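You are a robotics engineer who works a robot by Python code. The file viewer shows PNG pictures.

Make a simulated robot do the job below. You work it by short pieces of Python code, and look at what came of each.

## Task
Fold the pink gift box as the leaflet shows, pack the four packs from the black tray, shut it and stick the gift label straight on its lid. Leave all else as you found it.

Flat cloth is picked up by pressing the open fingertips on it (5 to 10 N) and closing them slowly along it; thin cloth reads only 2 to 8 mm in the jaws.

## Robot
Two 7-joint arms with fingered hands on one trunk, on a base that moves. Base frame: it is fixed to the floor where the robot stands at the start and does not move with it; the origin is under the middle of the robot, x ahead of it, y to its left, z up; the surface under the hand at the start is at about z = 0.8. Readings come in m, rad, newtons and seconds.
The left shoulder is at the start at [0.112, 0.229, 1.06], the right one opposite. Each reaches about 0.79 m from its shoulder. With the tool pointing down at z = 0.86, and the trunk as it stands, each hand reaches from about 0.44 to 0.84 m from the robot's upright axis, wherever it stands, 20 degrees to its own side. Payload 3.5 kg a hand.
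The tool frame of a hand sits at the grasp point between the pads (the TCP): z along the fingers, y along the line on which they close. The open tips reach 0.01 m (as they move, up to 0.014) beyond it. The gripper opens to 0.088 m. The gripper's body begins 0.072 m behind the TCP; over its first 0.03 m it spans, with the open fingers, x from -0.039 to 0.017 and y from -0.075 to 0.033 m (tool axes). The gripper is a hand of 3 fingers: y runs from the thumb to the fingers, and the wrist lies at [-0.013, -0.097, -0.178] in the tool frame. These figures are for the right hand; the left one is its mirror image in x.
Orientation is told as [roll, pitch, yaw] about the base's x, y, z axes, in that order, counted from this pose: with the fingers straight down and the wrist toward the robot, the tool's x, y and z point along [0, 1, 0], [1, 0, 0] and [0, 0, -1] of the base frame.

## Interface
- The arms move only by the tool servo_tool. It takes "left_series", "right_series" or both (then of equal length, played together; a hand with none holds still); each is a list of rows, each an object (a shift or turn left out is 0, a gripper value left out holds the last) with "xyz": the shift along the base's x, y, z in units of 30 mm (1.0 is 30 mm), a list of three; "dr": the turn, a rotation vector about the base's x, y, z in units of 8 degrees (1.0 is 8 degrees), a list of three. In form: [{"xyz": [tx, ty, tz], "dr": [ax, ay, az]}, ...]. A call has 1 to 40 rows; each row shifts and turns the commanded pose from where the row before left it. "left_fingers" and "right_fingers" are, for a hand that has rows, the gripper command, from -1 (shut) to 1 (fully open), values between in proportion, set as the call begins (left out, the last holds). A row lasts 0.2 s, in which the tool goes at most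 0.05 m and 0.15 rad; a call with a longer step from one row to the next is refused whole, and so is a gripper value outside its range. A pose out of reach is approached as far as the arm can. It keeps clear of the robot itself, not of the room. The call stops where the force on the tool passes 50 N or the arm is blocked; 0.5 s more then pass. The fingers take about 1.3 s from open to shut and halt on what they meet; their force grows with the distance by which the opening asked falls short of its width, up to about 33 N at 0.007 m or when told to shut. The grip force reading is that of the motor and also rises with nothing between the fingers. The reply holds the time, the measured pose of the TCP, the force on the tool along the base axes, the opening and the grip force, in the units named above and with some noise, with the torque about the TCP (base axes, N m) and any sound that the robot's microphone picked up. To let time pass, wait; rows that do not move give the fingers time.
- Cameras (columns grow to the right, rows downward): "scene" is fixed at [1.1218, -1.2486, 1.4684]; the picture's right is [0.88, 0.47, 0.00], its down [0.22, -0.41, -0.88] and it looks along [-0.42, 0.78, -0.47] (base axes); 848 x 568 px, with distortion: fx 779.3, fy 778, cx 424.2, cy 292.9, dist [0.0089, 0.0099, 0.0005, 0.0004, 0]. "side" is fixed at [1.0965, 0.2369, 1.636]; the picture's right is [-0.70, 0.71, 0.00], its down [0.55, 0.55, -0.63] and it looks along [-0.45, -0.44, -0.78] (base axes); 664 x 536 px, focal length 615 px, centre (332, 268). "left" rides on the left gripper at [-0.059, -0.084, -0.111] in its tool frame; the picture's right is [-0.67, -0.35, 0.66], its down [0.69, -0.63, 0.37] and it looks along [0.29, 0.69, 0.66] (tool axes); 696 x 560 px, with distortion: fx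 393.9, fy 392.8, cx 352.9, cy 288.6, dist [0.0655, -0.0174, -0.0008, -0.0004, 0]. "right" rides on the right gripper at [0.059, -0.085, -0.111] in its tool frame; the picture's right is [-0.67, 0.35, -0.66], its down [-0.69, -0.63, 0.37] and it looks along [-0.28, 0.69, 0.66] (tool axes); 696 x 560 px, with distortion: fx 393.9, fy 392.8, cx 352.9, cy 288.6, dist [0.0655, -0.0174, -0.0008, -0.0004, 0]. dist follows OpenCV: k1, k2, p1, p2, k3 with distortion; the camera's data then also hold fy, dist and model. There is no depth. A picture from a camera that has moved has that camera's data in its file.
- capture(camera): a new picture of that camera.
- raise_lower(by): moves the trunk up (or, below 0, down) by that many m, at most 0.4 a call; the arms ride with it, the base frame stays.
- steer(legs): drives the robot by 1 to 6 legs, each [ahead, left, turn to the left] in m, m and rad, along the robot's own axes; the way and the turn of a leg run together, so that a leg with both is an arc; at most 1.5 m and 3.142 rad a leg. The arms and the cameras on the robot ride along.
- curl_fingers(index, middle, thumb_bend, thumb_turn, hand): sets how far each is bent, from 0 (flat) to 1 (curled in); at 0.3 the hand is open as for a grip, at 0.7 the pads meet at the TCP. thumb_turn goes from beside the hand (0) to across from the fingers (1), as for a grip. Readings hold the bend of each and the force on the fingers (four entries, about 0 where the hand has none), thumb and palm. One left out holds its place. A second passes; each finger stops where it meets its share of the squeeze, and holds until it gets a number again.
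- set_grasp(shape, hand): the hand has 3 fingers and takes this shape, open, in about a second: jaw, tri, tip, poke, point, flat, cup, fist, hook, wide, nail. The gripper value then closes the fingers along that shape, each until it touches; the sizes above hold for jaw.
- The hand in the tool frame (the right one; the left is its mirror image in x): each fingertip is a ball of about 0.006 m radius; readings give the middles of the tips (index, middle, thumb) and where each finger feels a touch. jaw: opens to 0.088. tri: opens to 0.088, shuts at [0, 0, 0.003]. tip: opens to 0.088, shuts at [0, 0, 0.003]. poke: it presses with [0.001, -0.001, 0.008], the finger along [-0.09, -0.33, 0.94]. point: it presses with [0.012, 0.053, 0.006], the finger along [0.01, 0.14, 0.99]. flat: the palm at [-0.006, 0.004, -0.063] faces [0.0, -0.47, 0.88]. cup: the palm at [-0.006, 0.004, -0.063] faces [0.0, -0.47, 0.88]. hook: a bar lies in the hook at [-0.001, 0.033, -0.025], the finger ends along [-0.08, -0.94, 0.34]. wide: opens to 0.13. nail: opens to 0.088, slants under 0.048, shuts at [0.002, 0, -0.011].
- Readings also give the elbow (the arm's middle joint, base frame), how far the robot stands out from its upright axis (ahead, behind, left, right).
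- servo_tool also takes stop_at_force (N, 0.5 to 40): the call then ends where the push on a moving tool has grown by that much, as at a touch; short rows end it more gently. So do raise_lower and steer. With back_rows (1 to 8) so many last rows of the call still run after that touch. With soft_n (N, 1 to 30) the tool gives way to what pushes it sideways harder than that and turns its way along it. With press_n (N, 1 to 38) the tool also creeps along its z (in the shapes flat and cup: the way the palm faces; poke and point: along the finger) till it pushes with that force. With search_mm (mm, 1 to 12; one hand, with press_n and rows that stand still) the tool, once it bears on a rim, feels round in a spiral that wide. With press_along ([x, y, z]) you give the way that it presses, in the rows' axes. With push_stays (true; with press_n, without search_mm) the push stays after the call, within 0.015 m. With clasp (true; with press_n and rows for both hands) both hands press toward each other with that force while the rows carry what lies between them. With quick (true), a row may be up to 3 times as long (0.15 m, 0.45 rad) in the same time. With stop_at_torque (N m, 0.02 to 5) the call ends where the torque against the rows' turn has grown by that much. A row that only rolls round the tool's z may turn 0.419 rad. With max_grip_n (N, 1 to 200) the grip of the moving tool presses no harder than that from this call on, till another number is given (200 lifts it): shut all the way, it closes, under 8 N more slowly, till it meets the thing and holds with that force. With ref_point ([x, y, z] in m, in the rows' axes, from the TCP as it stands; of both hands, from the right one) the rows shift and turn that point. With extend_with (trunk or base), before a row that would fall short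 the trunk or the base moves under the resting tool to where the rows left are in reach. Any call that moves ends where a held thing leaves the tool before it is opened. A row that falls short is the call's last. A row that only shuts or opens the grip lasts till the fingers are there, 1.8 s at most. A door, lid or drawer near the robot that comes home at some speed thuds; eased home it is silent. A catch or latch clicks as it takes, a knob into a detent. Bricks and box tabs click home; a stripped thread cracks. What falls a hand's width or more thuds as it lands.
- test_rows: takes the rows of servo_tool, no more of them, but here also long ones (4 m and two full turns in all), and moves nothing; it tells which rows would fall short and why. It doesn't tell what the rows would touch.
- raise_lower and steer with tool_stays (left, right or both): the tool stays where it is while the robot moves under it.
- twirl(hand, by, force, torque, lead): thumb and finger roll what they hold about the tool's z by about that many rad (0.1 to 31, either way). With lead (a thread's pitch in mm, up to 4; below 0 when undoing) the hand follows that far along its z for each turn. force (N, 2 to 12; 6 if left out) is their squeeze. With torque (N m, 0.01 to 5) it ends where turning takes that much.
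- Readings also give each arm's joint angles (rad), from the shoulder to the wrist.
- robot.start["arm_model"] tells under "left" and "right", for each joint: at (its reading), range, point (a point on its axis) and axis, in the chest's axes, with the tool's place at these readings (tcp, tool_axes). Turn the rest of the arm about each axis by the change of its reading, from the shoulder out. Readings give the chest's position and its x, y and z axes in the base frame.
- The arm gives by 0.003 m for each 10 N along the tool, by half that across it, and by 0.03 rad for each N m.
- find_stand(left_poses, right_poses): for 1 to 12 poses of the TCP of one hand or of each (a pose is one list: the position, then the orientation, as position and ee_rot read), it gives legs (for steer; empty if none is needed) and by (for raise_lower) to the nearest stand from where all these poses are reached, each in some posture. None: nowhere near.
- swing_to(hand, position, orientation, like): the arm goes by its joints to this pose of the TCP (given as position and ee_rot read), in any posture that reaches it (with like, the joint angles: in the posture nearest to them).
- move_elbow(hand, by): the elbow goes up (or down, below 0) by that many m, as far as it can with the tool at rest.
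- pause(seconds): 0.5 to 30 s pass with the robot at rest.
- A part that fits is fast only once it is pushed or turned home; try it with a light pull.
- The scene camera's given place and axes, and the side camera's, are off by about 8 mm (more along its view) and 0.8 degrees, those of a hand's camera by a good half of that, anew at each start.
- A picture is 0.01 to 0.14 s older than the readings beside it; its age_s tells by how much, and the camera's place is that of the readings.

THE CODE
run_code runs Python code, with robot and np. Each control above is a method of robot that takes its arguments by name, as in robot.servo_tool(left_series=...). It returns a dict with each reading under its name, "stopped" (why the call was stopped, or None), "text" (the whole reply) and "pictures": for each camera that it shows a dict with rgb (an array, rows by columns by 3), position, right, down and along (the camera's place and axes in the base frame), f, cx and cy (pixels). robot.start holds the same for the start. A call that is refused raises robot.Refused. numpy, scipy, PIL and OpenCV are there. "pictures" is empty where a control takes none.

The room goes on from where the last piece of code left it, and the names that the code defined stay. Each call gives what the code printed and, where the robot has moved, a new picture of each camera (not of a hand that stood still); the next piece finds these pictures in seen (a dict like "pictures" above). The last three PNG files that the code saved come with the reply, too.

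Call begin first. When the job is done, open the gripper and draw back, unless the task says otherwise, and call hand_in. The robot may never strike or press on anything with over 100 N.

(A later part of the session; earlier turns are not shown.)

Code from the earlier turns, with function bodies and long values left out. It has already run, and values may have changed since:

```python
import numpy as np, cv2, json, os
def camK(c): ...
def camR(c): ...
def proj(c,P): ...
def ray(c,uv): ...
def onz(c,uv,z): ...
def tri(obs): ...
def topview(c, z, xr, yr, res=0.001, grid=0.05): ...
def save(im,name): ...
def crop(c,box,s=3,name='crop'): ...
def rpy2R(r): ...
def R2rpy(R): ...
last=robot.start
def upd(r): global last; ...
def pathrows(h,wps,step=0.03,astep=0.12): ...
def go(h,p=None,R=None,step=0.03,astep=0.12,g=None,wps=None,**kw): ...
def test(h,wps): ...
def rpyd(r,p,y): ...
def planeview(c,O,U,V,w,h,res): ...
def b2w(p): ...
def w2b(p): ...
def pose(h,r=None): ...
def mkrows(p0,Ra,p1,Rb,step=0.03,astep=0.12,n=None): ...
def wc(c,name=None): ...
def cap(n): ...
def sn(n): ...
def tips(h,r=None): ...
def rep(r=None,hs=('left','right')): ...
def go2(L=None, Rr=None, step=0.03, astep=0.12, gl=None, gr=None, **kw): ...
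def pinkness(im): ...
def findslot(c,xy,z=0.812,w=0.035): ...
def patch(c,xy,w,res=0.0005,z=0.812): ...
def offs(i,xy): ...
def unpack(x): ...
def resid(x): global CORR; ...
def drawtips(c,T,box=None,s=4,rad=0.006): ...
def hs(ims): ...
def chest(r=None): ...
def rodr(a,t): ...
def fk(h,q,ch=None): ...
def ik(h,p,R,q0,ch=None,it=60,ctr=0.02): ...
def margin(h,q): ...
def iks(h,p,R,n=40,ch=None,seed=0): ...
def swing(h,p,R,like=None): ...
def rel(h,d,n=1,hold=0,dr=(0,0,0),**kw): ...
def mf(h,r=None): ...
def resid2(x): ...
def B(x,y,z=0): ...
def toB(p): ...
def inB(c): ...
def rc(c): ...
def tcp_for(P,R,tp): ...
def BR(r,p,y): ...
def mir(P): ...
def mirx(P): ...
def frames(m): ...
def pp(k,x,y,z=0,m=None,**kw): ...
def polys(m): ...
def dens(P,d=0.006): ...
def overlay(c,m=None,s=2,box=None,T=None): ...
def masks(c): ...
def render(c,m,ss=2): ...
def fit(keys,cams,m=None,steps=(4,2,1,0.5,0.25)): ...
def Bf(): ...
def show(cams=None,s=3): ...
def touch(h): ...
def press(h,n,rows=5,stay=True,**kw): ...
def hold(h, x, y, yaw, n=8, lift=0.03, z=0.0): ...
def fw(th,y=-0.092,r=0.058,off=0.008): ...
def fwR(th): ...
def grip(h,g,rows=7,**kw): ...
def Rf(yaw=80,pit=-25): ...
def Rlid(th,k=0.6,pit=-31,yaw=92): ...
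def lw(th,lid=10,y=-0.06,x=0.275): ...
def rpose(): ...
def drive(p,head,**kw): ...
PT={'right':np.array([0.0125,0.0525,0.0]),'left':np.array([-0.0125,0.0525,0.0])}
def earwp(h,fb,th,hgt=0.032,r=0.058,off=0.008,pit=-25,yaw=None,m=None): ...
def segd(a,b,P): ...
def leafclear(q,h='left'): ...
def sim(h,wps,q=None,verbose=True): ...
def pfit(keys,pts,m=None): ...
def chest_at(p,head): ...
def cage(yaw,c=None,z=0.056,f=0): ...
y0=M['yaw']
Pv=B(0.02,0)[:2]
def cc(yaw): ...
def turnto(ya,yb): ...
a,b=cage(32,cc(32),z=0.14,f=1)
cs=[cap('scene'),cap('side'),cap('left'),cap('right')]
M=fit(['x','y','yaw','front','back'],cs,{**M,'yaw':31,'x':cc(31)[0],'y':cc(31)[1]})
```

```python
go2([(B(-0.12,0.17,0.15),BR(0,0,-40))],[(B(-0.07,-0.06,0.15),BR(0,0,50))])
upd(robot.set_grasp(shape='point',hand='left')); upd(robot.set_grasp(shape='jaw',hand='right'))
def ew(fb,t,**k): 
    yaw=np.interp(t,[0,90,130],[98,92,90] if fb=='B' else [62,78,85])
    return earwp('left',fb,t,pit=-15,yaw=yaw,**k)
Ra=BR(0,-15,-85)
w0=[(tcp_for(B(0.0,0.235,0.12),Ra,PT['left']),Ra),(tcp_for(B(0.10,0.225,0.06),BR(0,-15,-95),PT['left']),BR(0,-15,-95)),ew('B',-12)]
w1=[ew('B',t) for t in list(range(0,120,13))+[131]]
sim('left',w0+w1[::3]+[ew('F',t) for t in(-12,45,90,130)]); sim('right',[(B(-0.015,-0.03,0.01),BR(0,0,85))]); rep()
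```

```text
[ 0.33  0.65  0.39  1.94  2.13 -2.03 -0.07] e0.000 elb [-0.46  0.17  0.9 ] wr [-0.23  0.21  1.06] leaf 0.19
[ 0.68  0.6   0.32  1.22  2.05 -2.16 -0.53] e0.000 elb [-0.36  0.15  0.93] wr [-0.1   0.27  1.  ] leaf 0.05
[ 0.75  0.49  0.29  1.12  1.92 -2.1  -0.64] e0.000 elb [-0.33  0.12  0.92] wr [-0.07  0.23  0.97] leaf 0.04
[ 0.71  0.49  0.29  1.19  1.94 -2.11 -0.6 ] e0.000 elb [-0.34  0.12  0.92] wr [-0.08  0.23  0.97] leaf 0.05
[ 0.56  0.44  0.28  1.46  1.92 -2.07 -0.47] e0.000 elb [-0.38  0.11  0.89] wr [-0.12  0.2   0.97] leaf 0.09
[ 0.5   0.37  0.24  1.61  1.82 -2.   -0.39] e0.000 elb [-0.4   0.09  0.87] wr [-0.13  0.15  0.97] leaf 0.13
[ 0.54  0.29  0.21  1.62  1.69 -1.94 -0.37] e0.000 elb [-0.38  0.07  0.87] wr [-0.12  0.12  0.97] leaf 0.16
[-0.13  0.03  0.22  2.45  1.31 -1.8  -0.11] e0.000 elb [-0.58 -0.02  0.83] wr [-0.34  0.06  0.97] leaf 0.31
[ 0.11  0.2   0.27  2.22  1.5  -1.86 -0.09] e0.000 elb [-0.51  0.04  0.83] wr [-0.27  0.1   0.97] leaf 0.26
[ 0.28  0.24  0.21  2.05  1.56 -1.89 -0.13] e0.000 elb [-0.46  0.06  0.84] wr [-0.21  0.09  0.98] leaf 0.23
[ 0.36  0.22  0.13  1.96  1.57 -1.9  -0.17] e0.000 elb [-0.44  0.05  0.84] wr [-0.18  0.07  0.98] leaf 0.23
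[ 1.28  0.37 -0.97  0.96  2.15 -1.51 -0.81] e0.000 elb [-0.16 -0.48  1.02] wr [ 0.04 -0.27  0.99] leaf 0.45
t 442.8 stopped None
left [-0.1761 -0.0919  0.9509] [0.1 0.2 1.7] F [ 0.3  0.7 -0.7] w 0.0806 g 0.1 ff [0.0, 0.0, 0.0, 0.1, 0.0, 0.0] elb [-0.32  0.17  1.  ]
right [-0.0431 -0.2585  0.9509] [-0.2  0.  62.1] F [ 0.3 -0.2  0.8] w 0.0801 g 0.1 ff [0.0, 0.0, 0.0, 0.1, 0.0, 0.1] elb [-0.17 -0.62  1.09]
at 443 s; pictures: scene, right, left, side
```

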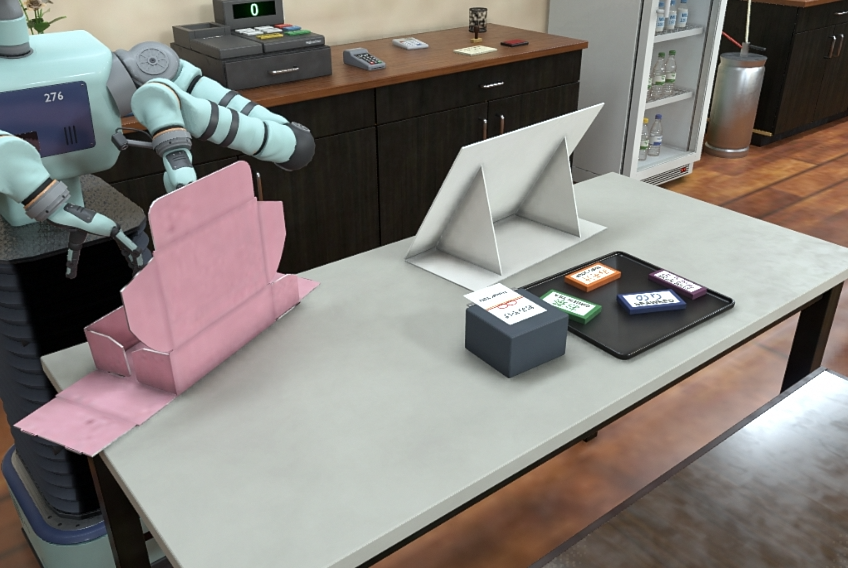

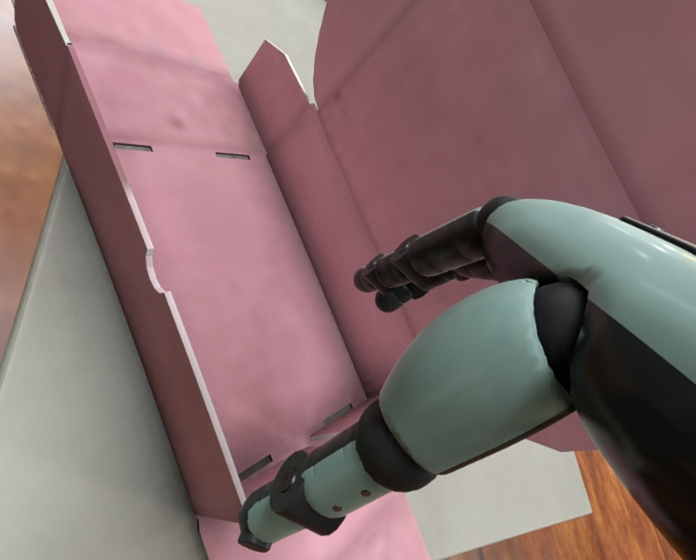

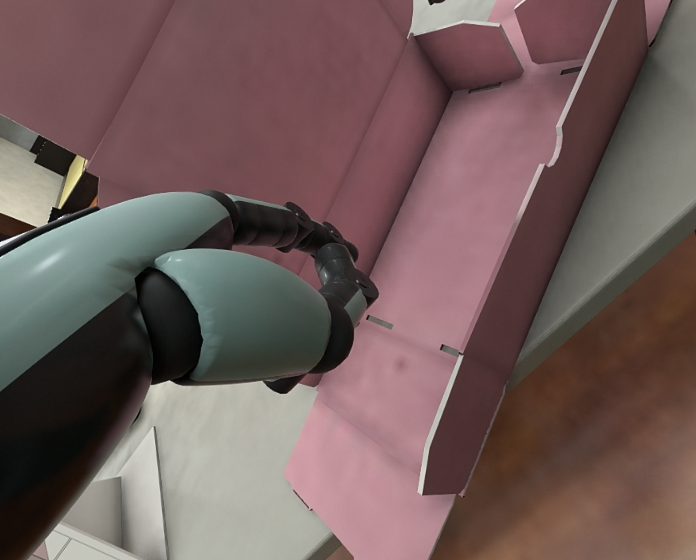

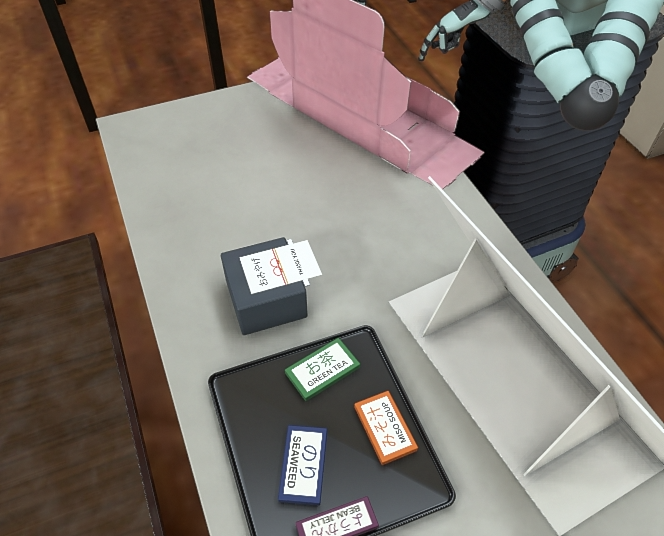

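```python
def ew(fb,t,**k): 
    yaw=np.interp(t,[0,90,130],[94,90,88] if fb=='B' else [66,80,85])
    return earwp('left',fb,t,pit=-10,yaw=yaw,**k)
hold('right',-0.015,-0.025,85,n=16,lift=0.0); rep(hs=['right'])
Ra=BR(0,-10,-80)
w0=[(tcp_for(B(0.0,0.21,0.11),Ra,PT['left']),Ra),(tcp_for(B(0.04,0.215,0.07),BR(0,-10,-88),PT['left']),BR(0,-10,-88))]
go('left',wps=w0); rep(hs=['left']); print(leafclear(last['left_joint angles']),last['left_joint angles'])
w0=[(tcp_for(B(0.095,0.213,0.05),BR(0,-10,-92),PT['left']),BR(0,-10,-92)),ew('B',-12)]
sim('left',w0)
```

```text
t 448.3 stopped None
right [-0.0154 -0.1866  0.8097] [ -0.6  -1.9 115.5] F [-0.  -1.8 15.8] w 0.0846 g 0.0 ff [0.0, 9.3, 0.0, 0.1, 6.6, 0.1] elb [-0.17 -0.48  1.01]
  > left_mean force: [0.15, 0.19, 0.02]
  > right_mean force: [-0.17, -1.33, 13.69]
  > right_still pressing with: 16
  > right_touch: [-, [-0.0068, 0.0522, 0.009], [-0.0003, -0.0503, 0.0052]]
  > right joints allow a turn about the tool's z of: [2.618, -0.349]
t 451.1 stopped None
left [-0.108   0.0973  0.864 ] [  0.  -10.  -57.6] F [-0.1  0.4  0.6] w 0.0806 g 0.1 ff [0.0, 0.0, 0.1, 0.1, 0.0, 0.0] elb [-0.4   0.12  0.89]
  > right_still pressing with: 16
  > right_touch: [-, [-0.0071, 0.0533, 0.0097], [-0.0005, -0.0508, 0.006]]
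  > left joints allow a turn about the tool's z of: [3.84, -2.618]
0.1371674646232789 [0.503, 0.469, 0.4, 1.705, 2.0, -2.283, -0.138]
[ 0.7   0.46  0.44  1.32  1.89 -2.3  -0.39] e0.000 elb [-0.35  0.12  0.91] wr [-0.11  0.24  1.  ] leaf 0.07
[ 0.76  0.38  0.43  1.23  1.76 -2.24 -0.49] e0.000 elb [-0.33  0.09  0.91] wr [-0.08  0.21  0.98] leaf 0.06
at 451 s; pictures: scene, right, left, side
```

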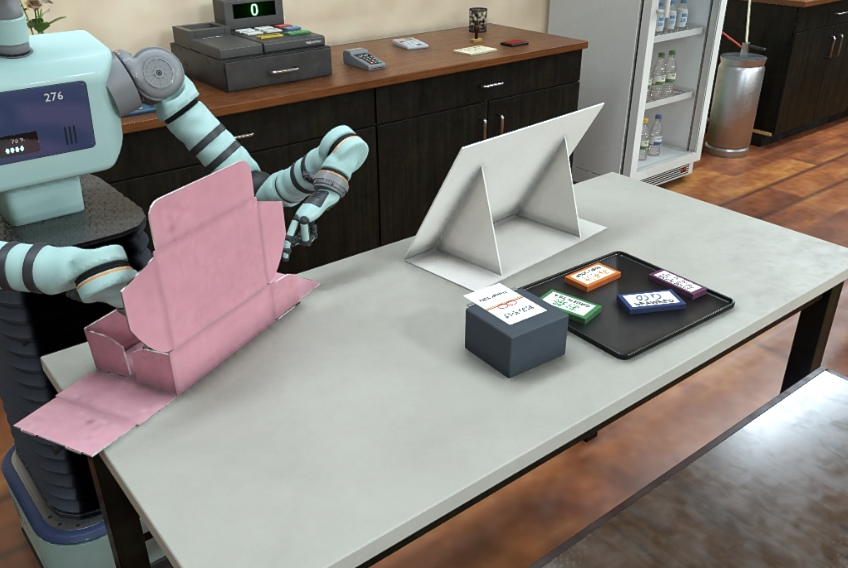

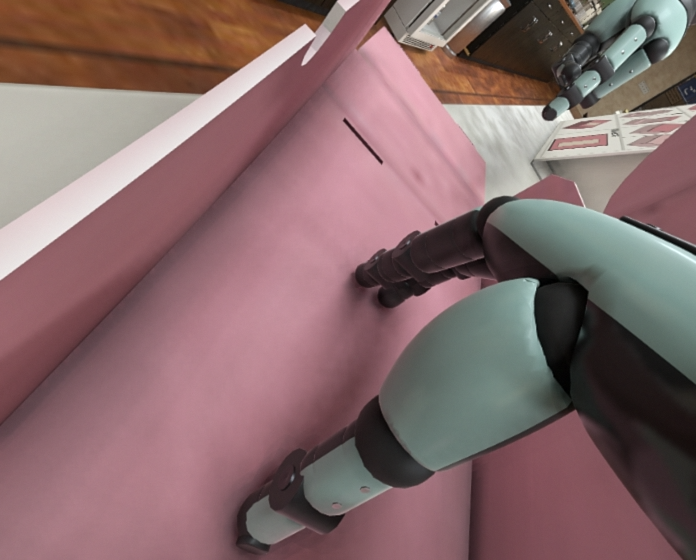

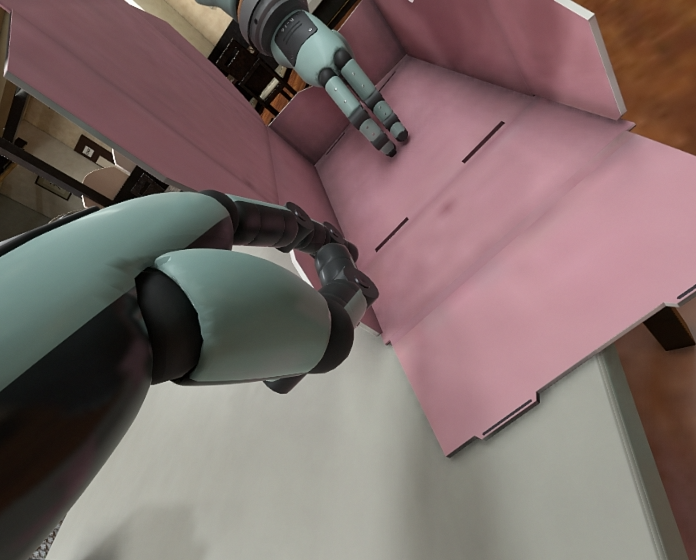

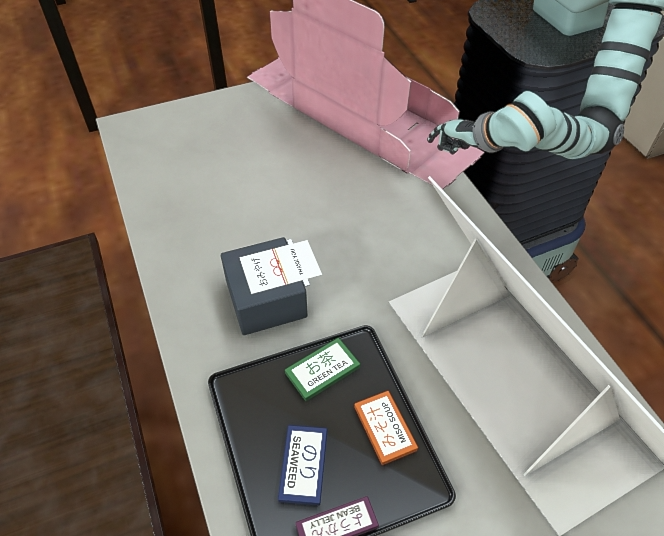

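```python
go('left',wps=w0,step=0.012); go('left',wps=w0[1:]); print(toB(tips('left')[0]),last['left_finger forces'],leafclear(last['left_joint angles']))
go('left',wps=[ew('B',t) for t in list(range(0,120,13))+[132]],step=0.005); print(toB(tips('left')[0]),last['left_finger forces'],last.get('left_touch'))
go('left',wps=[ew('B',t) for t in (115,100,85,70)],step=0.007)
go('left',tcp_for(B(0.0,0.19,0.07),BR(0,-10,-85),PT['left']),BR(0,-10,-85))
M['eBL']=93; show([cap('left'),cap('right')])
```

```text
[0.0983 0.1764 0.0319] [0.1, 0.1, 0.1, 0.0, 0.0, 0.1] 0.061721676280626636
[0.0319 0.0883 0.0286] [1.1, 0.0, 0.1, 0.1, 0.0, 0.1] [[-0.0093, 0.0582, 0.0042], None, None]
at 466 s; pictures: scene, right, left, side, o0.png, o1.png
```

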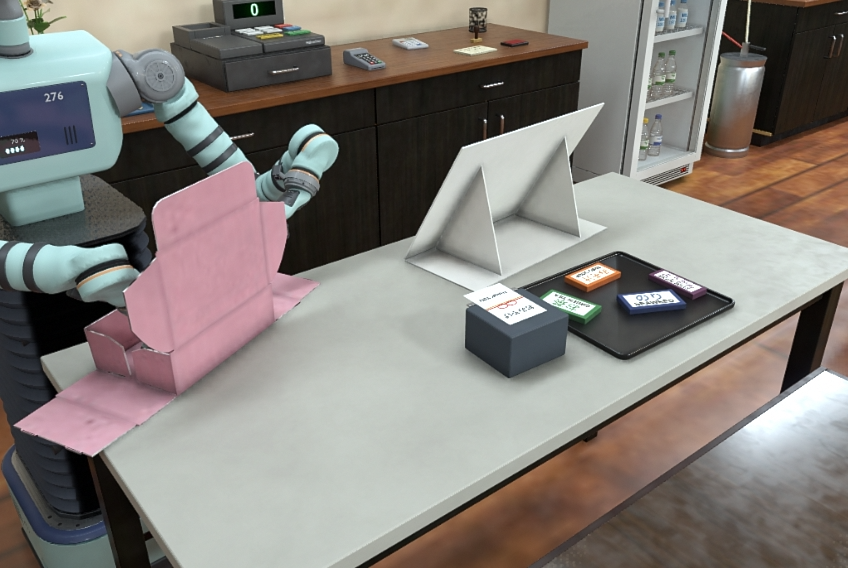

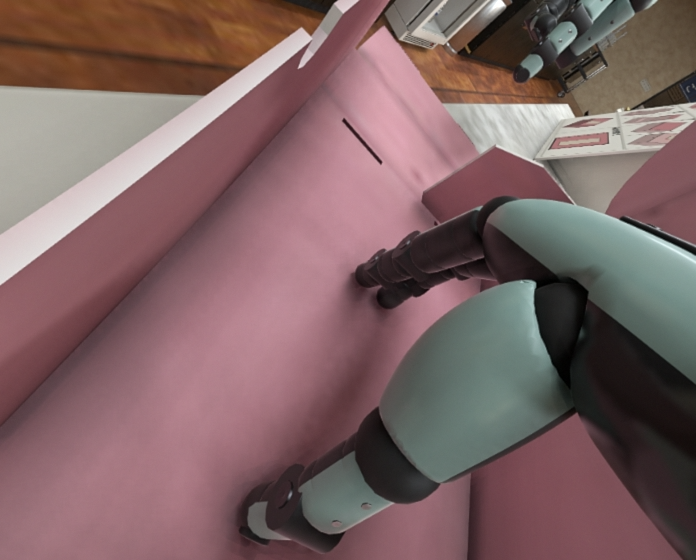

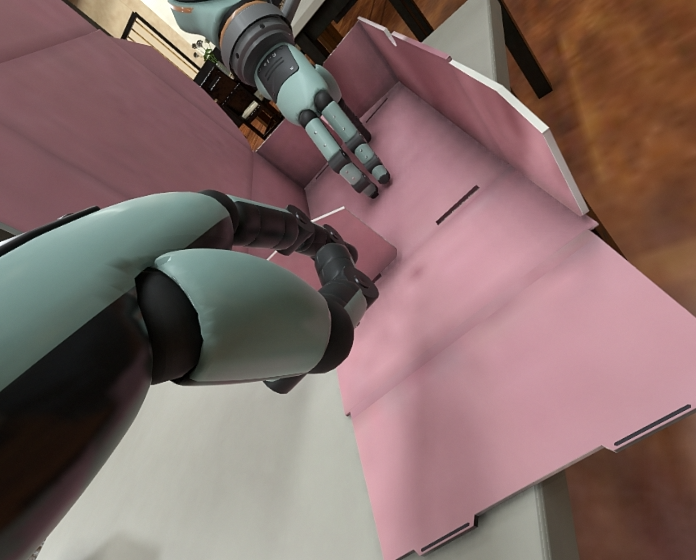

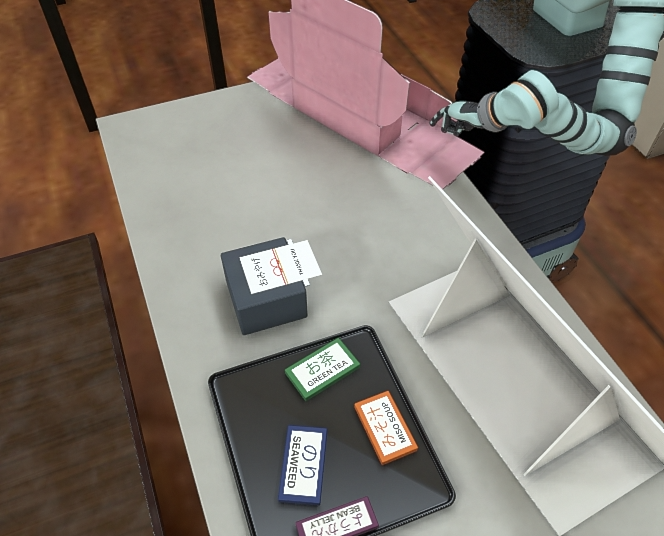

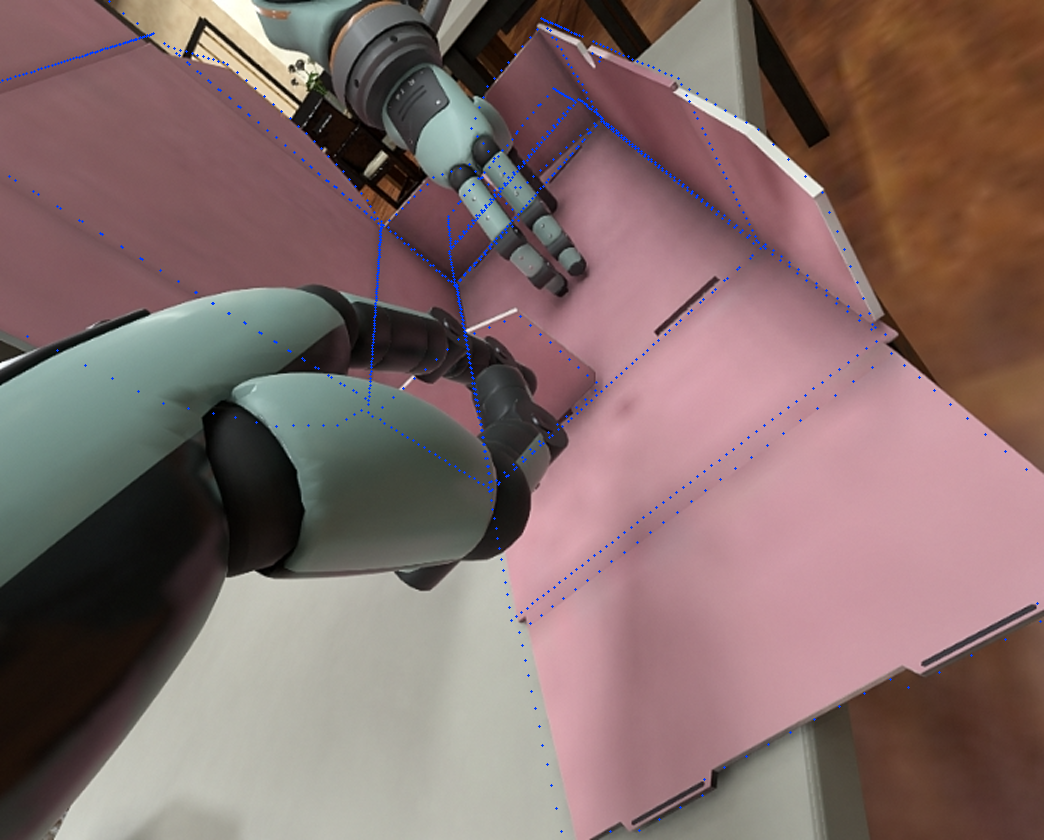

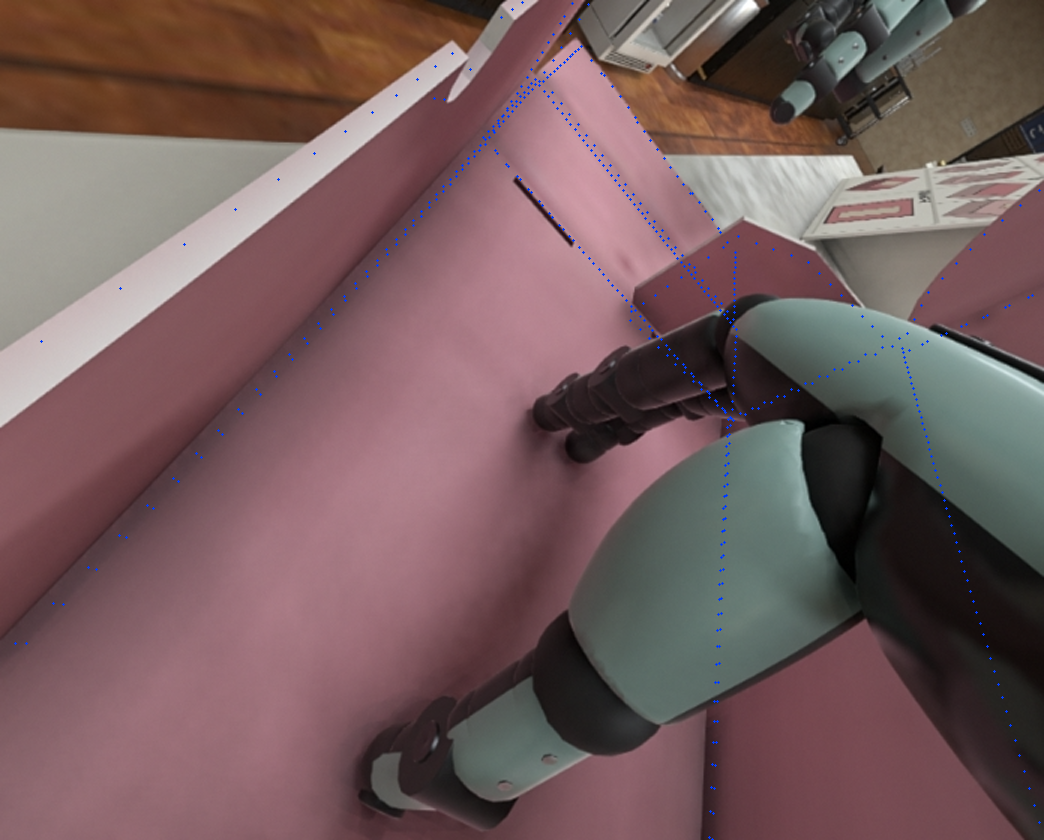

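```python
M=fit(['x','y','yaw','front','back','lid'],[cap('scene'),cap('side'),cap('left')])
Ra=BR(0,-10,-78)
w0=[(tcp_for(B(-0.03,0.225,0.06),Ra,PT['left']),Ra),(tcp_for(B(-0.105,0.22,0.045),BR(0,-10,-72),PT['left']),BR(0,-10,-72))]
def ew(fb,t,**k): return earwp('left',fb,t,pit=-10,yaw=np.interp(t,[0,90,130],[70,80,85]),**k)
w0.append(ew('F',-12)); sim('left',w0); test('left',w0)
go('left',wps=w0,step=0.015); go('left',wps=w0[2:]); print(toB(tips('left')[0]),last['left_finger forces'],last['stopped'])
go('left',wps=[ew('F',t,m={**M,'front':88}) for t in list(range(0,120,13))+[134]],step=0.005); print(toB(tips('left')[0]),last['left_finger forces'],last.get('left_touch'))
go('left',wps=[ew('F',t) for t in (115,100,85,70)],step=0.007)
go('left',tcp_for(B(-0.01,0.20,0.09),BR(0,-10,-85),PT['left']),BR(0,-10,-85))
M['eFL']=93; M=fit(['front'],[cap('scene'),cap('side'),cap('left')]); show([cap('left'),cap('right')])
```

```text
cost 1229 {'x': -0.0153, 'y': -0.1591, 'yaw': 31.0, 'front': 84.4, 'back': 92.0, 'lid': -1.9}
[ 0.21  0.42  0.39  2.11  1.86 -2.09 -0.  ] e0.000 elb [-0.49  0.11  0.85] wr [-0.26  0.17  1.01] leaf 0.22
[-0.03  0.24  0.36  2.41  1.71 -2.06  0.04] e0.000 elb [-0.56  0.05  0.83] wr [-0.34  0.11  1.  ] leaf 0.29
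[ 0.01  0.1   0.24  2.4   1.48 -2.05  0.02] e0.000 elb [-0.55  0.01  0.82] wr [-0.32  0.07  0.98] leaf 0.30
every row is in reach
left fingertips at the last pose, as now bent (base frame): [[0.167, -0.32, 0.832], [0.159, -0.252, 0.869], [0.152, -0.294, 0.85]]
[-0.0999  0.1773  0.0288] [0.0, 0.0, 0.0, 0.1, 0.0, 0.0] None
[-0.0337  0.0872  0.0334] [0.9, 0.0, 0.1, 0.0, 0.0, 0.0] [[-0.0155, 0.0559, 0.005], None, None]
cost 1465 {'front': 83.6}
at 488 s; pictures: scene, left, side, o0.png, o1.png
```

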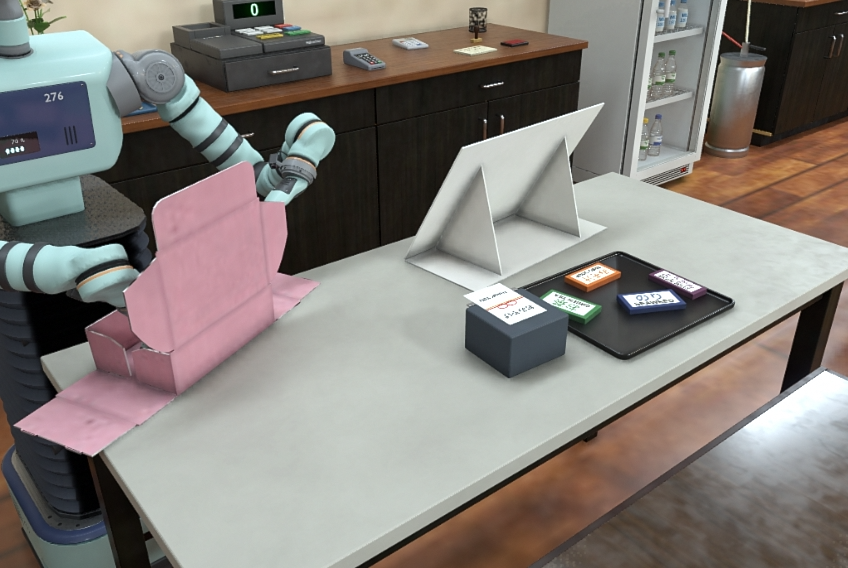

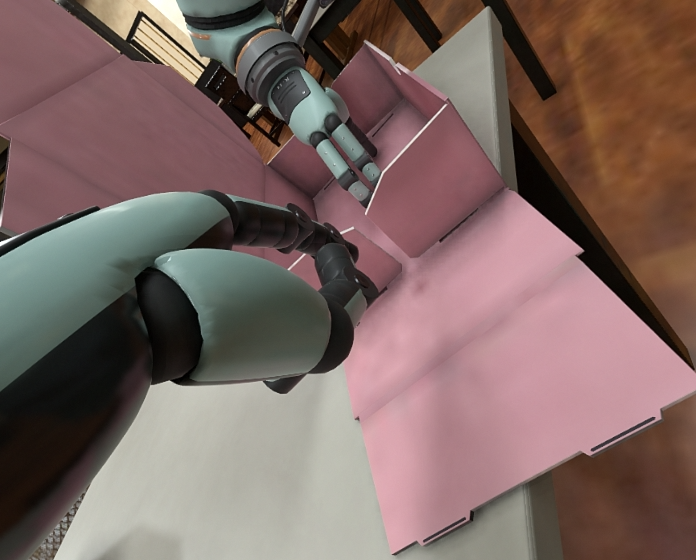

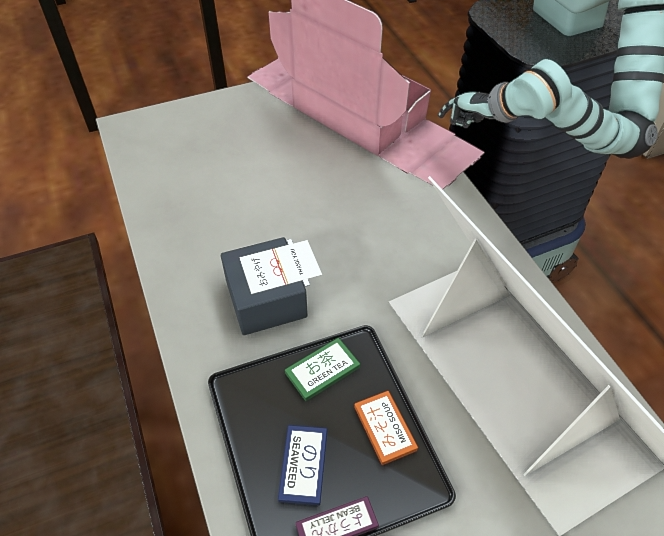

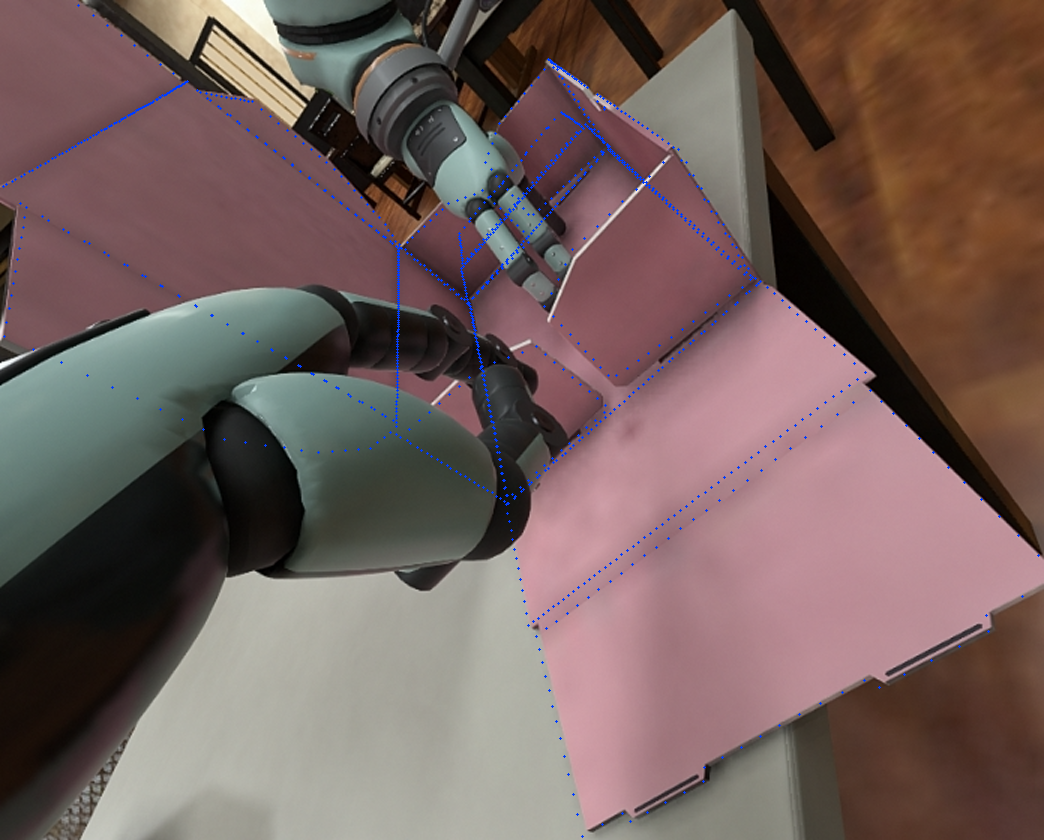

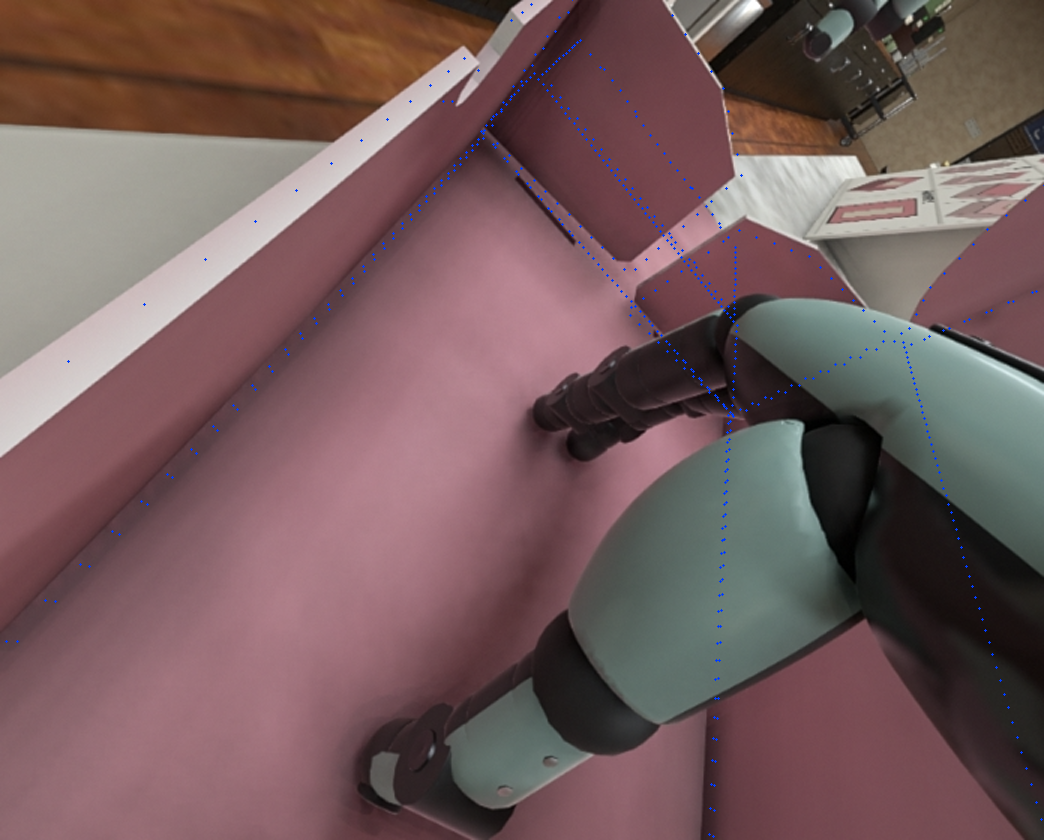

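```python
def tabledist(P):
    P=np.atleast_2d(P); a=-(P[:,0]+0.111+0.105*(P[:,1]+0.37))/1.0055; b=-(P[:,1]+0.371-0.106*(P[:,0]+0.111))/1.0055
    return np.maximum(a,b)   # >0: off the table
print([ (x,y,round(float(tabledist(B(x,y))[0]),3)) for x in(-0.06,-0.04,-0.02,0) for y in(0.24,0.26,0.28)])
def sw(h,th,bend,x=0.0,yy=0.262,pit=-60,off=0.008,yaw=90,tp=None):
    s=1 if h=='left' else -1; n='L' if s>0 else 'R'
    P=pp('r'+n,x,s*yy,-off,**{'s'+n:th,'t'+n:bend[0],'r'+n:bend[1]}); R=BR(0,pit,-s*yaw)
    return (tcp_for(P,R,PT[h] if tp is None else tp),R)
Ra=BR(0,-62,-90)
w0=[(tcp_for(B(-0.04,0.27,0.10),BR(0,-30,-88),PT['left']),BR(0,-30,-88)),(tcp_for(B(-0.045,0.305,0.04),BR(0,-50,-90),PT['left']),BR(0,-50,-90)),(tcp_for(B(-0.045,0.30,-0.02),Ra,PT['left']),Ra),(tcp_for(B(-0.045,0.255,-0.018),Ra,PT['left']),Ra)]
w1=[sw('left',th,(5,5),x=np.interp(th,[0,20,60],[-0.045,-0.045,-0.005]),yy=0.256,pit=np.interp(th,[0,30,90],[-62,-58,-40])) for th in (3,10,20,30,40,50,60,70,80,88)]
sim('left',w0+w1[::2]); test('left',w0+w1)
```

```text
[(-0.06, 0.24, 0.039), (-0.06, 0.26, 0.047), (-0.06, 0.28, 0.056), (-0.04, 0.24, 0.02), (-0.04, 0.26, 0.029), (-0.04, 0.28, 0.037), (-0.02, 0.24, 0.002), (-0.02, 0.26, 0.011), (-0.02, 0.28, 0.019), (0, 0.24, -0.016), (0, 0.26, -0.007), (0, 0.28, 0.001)]
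[ 0.13  0.49  0.55  1.92  2.31 -2.01 -0.37] e0.000 elb [-0.52  0.13  0.86] wr [-0.29  0.25  0.98] leaf 0.20
[ 0.11  0.37  0.62  1.49  2.61 -2.15 -0.74] e0.000 elb [-0.52  0.1   0.85] wr [-0.31  0.29  0.84] leaf 0.16
[ 0.22  0.33  0.61  1.04  2.77 -2.33 -0.97] e0.000 elb [-0.49  0.09  0.84] wr [-0.3   0.28  0.74] leaf 0.16
[ 0.24  0.23  0.62  1.14  2.63 -2.24 -0.99] e0.000 elb [-0.48  0.06  0.83] wr [-0.28  0.24  0.74] leaf 0.15
[ 0.21  0.22  0.61  1.28  2.63 -2.19 -0.91] e0.000 elb [-0.49  0.06  0.83] wr [-0.28  0.25  0.77] leaf 0.15
[ 0.18  0.21  0.6   1.48  2.57 -2.1  -0.8 ] e0.000 elb [-0.5   0.06  0.83] wr [-0.28  0.24  0.81] leaf 0.14
[ 0.24  0.23  0.58  1.62  2.44 -2.01 -0.68] e0.000 elb [-0.48  0.06  0.84] wr [-0.25  0.23  0.87] leaf 0.13
[ 0.33  0.25  0.52  1.7   2.28 -1.94 -0.55] e0.000 elb [-0.45  0.07  0.84] wr [-0.21  0.21  0.92] leaf 0.13
[ 0.4   0.24  0.44  1.8   2.1  -1.89 -0.43] e0.000 elb [-0.43  0.06  0.85] wr [-0.19  0.17  0.96] leaf 0.15
every row is in reach
left fingertips at the last pose, as now bent (base frame): [[0.264, -0.369, 0.936], [0.28, -0.293, 0.935], [0.259, -0.334, 0.937]]
at 490 s; pictures: scene, side
```

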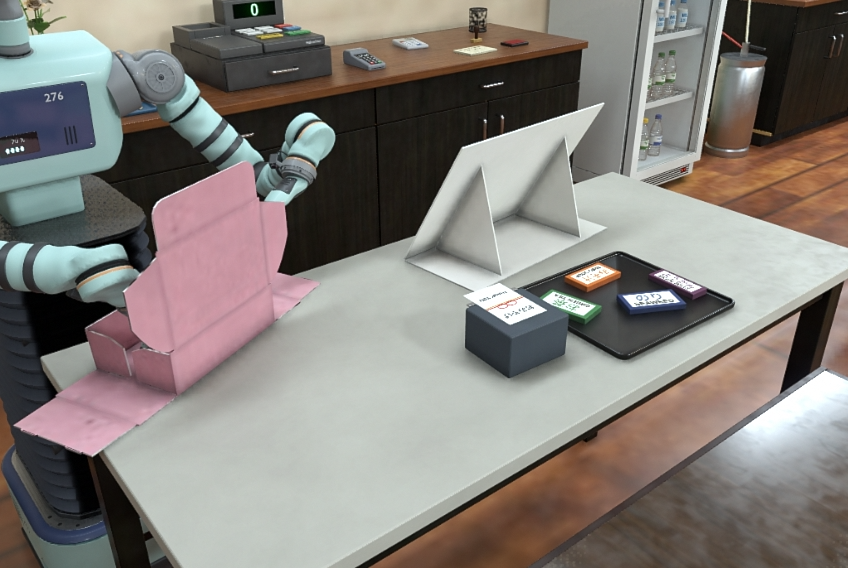

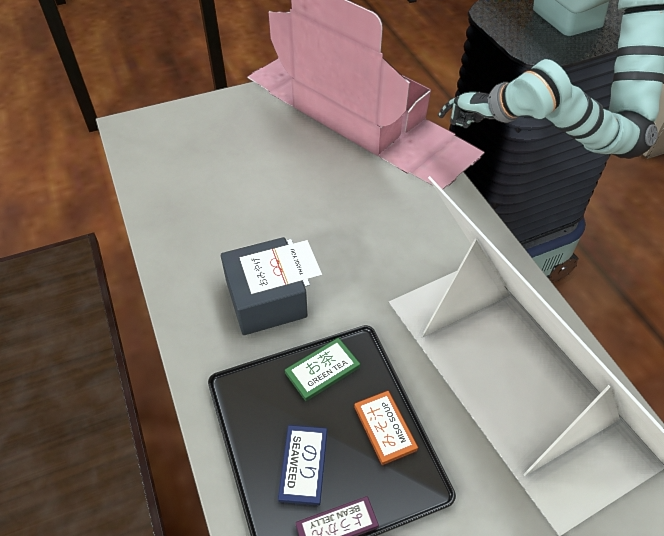

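```python
w0[2]=(tcp_for(B(-0.05,0.30,-0.02),Ra,PT['left']),Ra); w0[3]=(tcp_for(B(-0.05,0.255,-0.018),Ra,PT['left']),Ra)
go('left',wps=w0[:3],step=0.02); go('left',wps=w0[2:3]); go('left',wps=w0[3:],step=0.008); print(toB(tips('left')[0]),last['left_finger forces'],last['stopped'])
go('left',wps=w1[:3],step=0.005); print(toB(tips('left')[0]),last['left_finger forces'],last.get('left_touch'))
if last['left_finger forces'][0]>0.4:
    go('left',wps=w1[3:7],step=0.006); print(toB(tips('left')[0]),last['left_finger forces'],last.get('left_touch'))
cs=[cap('scene'),cap('side'),cap('left'),cap('right')]
m=fit(['sL','tL','rL','front'],cs,{**M,'sL':60,'tL':5,'rL':5})
for i,c in enumerate(cs[2:]): save(overlay(c,m,1.5),'o%d'%i)
```

```text
[-0.0492  0.2555 -0.0181] [0.0, 0.0, 0.1, 0.1, 0.0, 0.0] None
[-0.044   0.2488  0.0472] [0.9, 0.0, 0.0, 0.0, 0.0, 0.0] [[-0.0086, 0.0579, -0.0022], None, None]
[-0.0068  0.1852  0.1186] [0.9, 0.0, 0.1, 0.0, 0.0, 0.0] [[-0.0087, 0.0582, 0.0045], None, None]
cost 1891 {'sL': 55.1, 'tL': 14.4, 'rL': 6.5, 'front': 84.4}
at 507 s; pictures: scene, left, side, o0.png, o1.png
```

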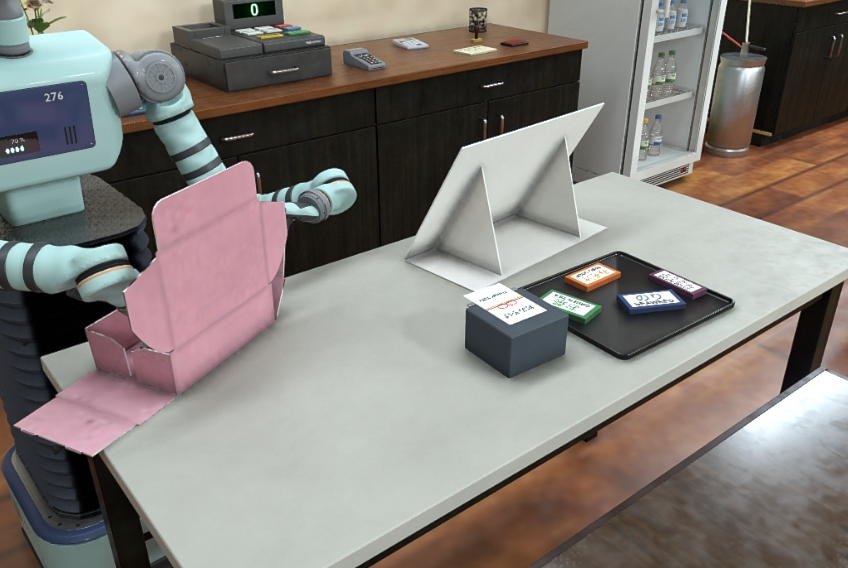

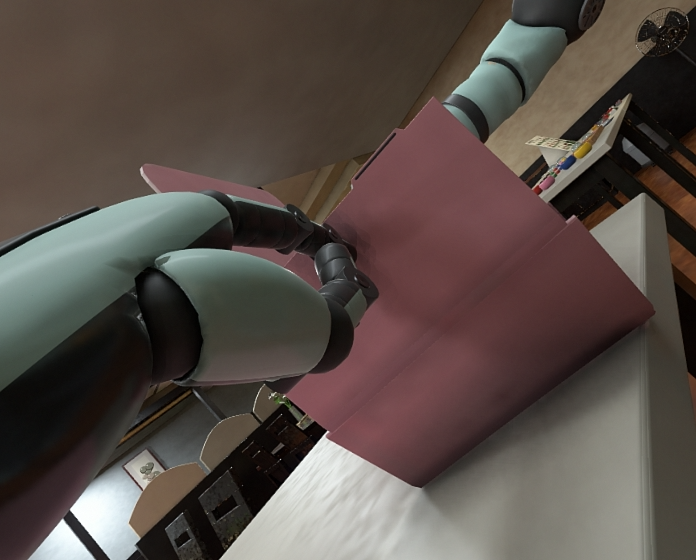

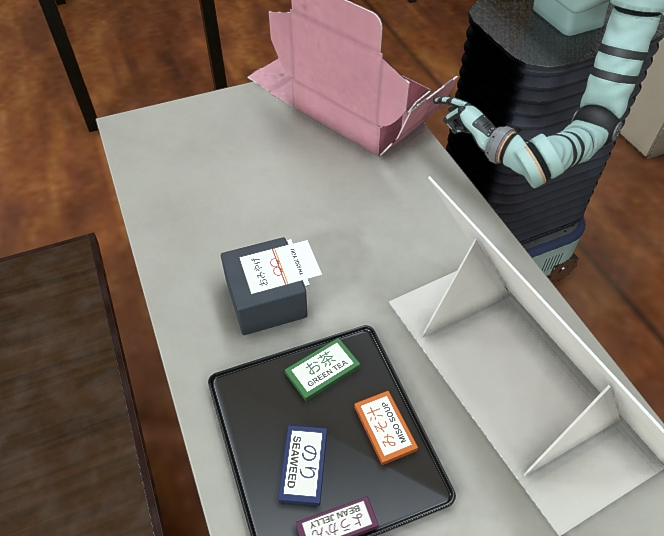

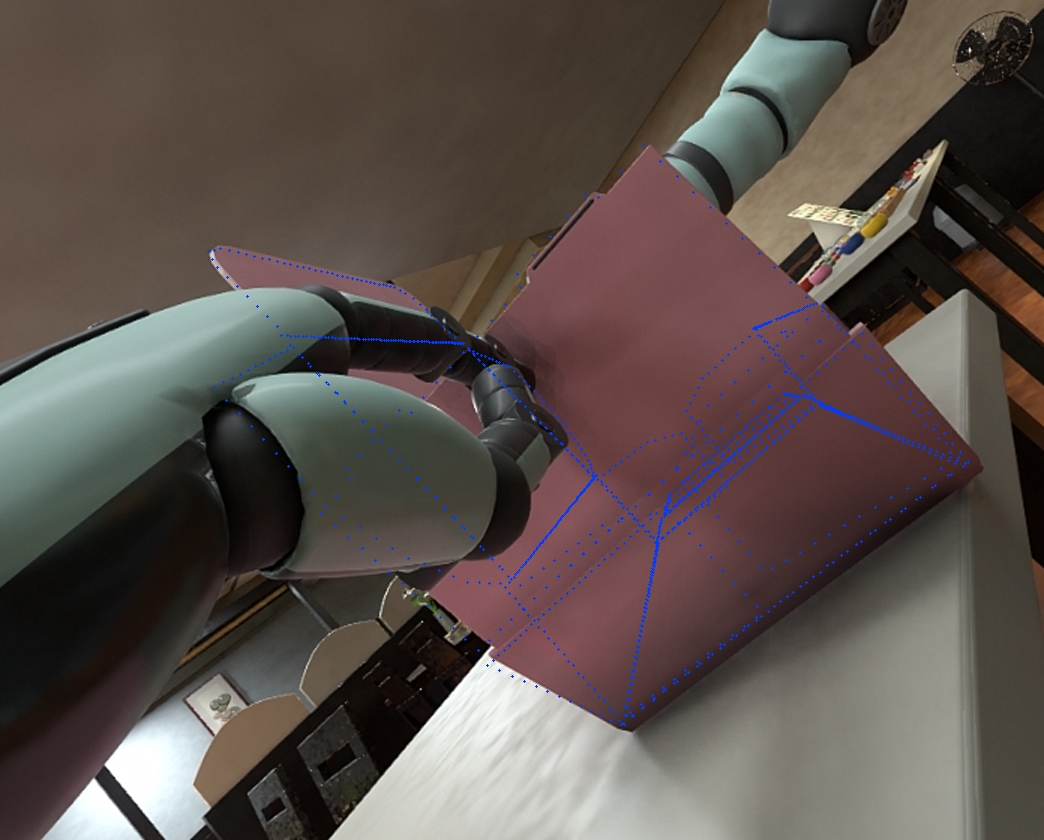

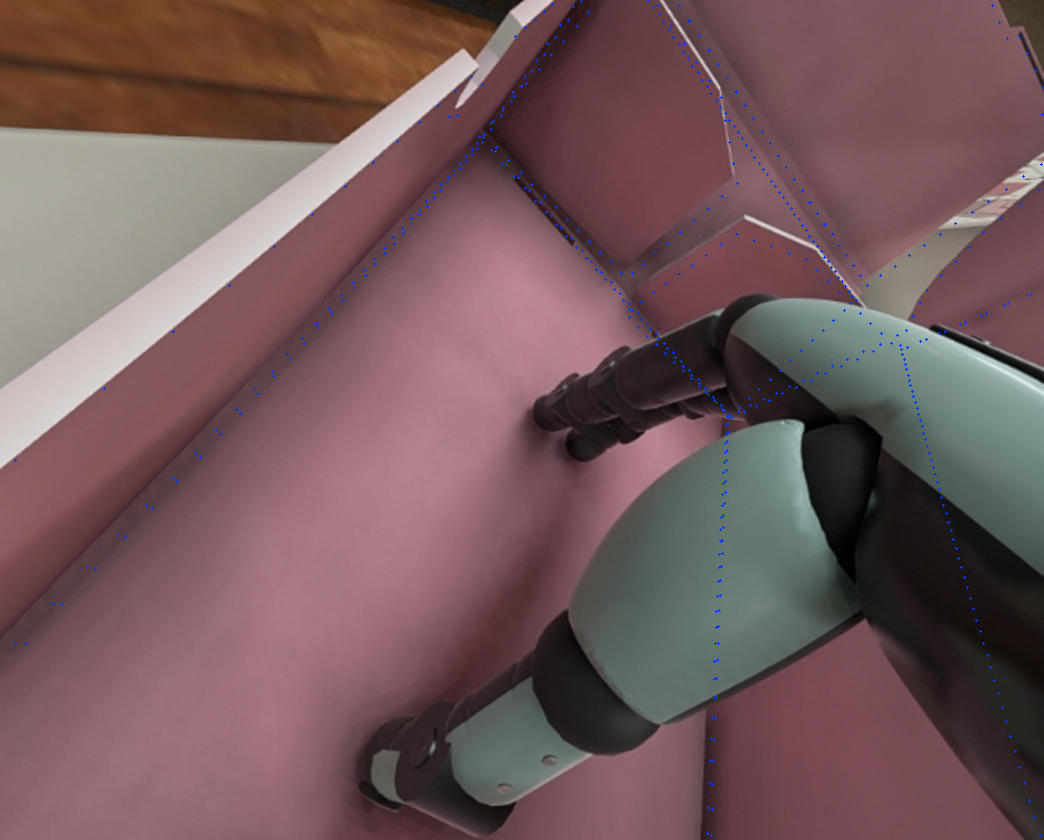

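```python
for th,bd in ((65,(12,10)),(76,(12,10)),(87,(12,10)),(90,(20,18)),(90,(30,27))):
    go('left',wps=[sw('left',th,bd,x=-0.003,yy=0.256,pit=-42)],step=0.005); print(th,bd,toB(tips('left')[0]),last['left_finger forces'],last.get('left_touch'))
    if max(last['left_finger forces'])>5: break
cs=[cap('scene'),cap('side'),cap('left'),cap('right')]
m=fit(['sL','tL','rL','front','lid'],cs,{**M,'sL':88,'tL':30,'rL':27})
for i,c in enumerate(cs[2:]): save(overlay(c,m,1.5),'o%d'%i)
crop(cs[1],(330,40,470,170),6,'c')
```

```text
65 (12, 10) [-0.0041  0.165   0.1249] [0.8, 0.0, 0.0, 0.0, 0.0, 0.0] [[-0.0089, 0.0583, 0.0046], None, None]
76 (12, 10) [-0.0009  0.1384  0.1312] [0.6, 0.1, 0.1, 0.0, 0.0, 0.0] [[-0.0077, 0.0586, 0.0044], None, None]
87 (12, 10) [-0.0017  0.1147  0.1313] [1.2, 0.0, 0.1, 0.1, 0.1, 0.0] [[-0.0086, 0.0577, 0.0046], None, None]
90 (20, 18) [-0.0015  0.0907  0.1271] [2.1, 0.1, 0.0, 0.0, 0.0, 0.1] [[-0.011, 0.0574, 0.0045], None, None]
90 (30, 27) [-0.0024  0.0796  0.117 ] [2.2, 0.0, 0.0, 0.1, 0.0, 0.0] [[-0.012, 0.0547, 0.0031], None, None]
cost 2325 {'sL': 87.2, 'tL': 34.5, 'rL': 21.0, 'front': 84.0, 'lid': -1.5}
at 517 s; pictures: scene, left, side, o0.png, o1.png, c.png
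```

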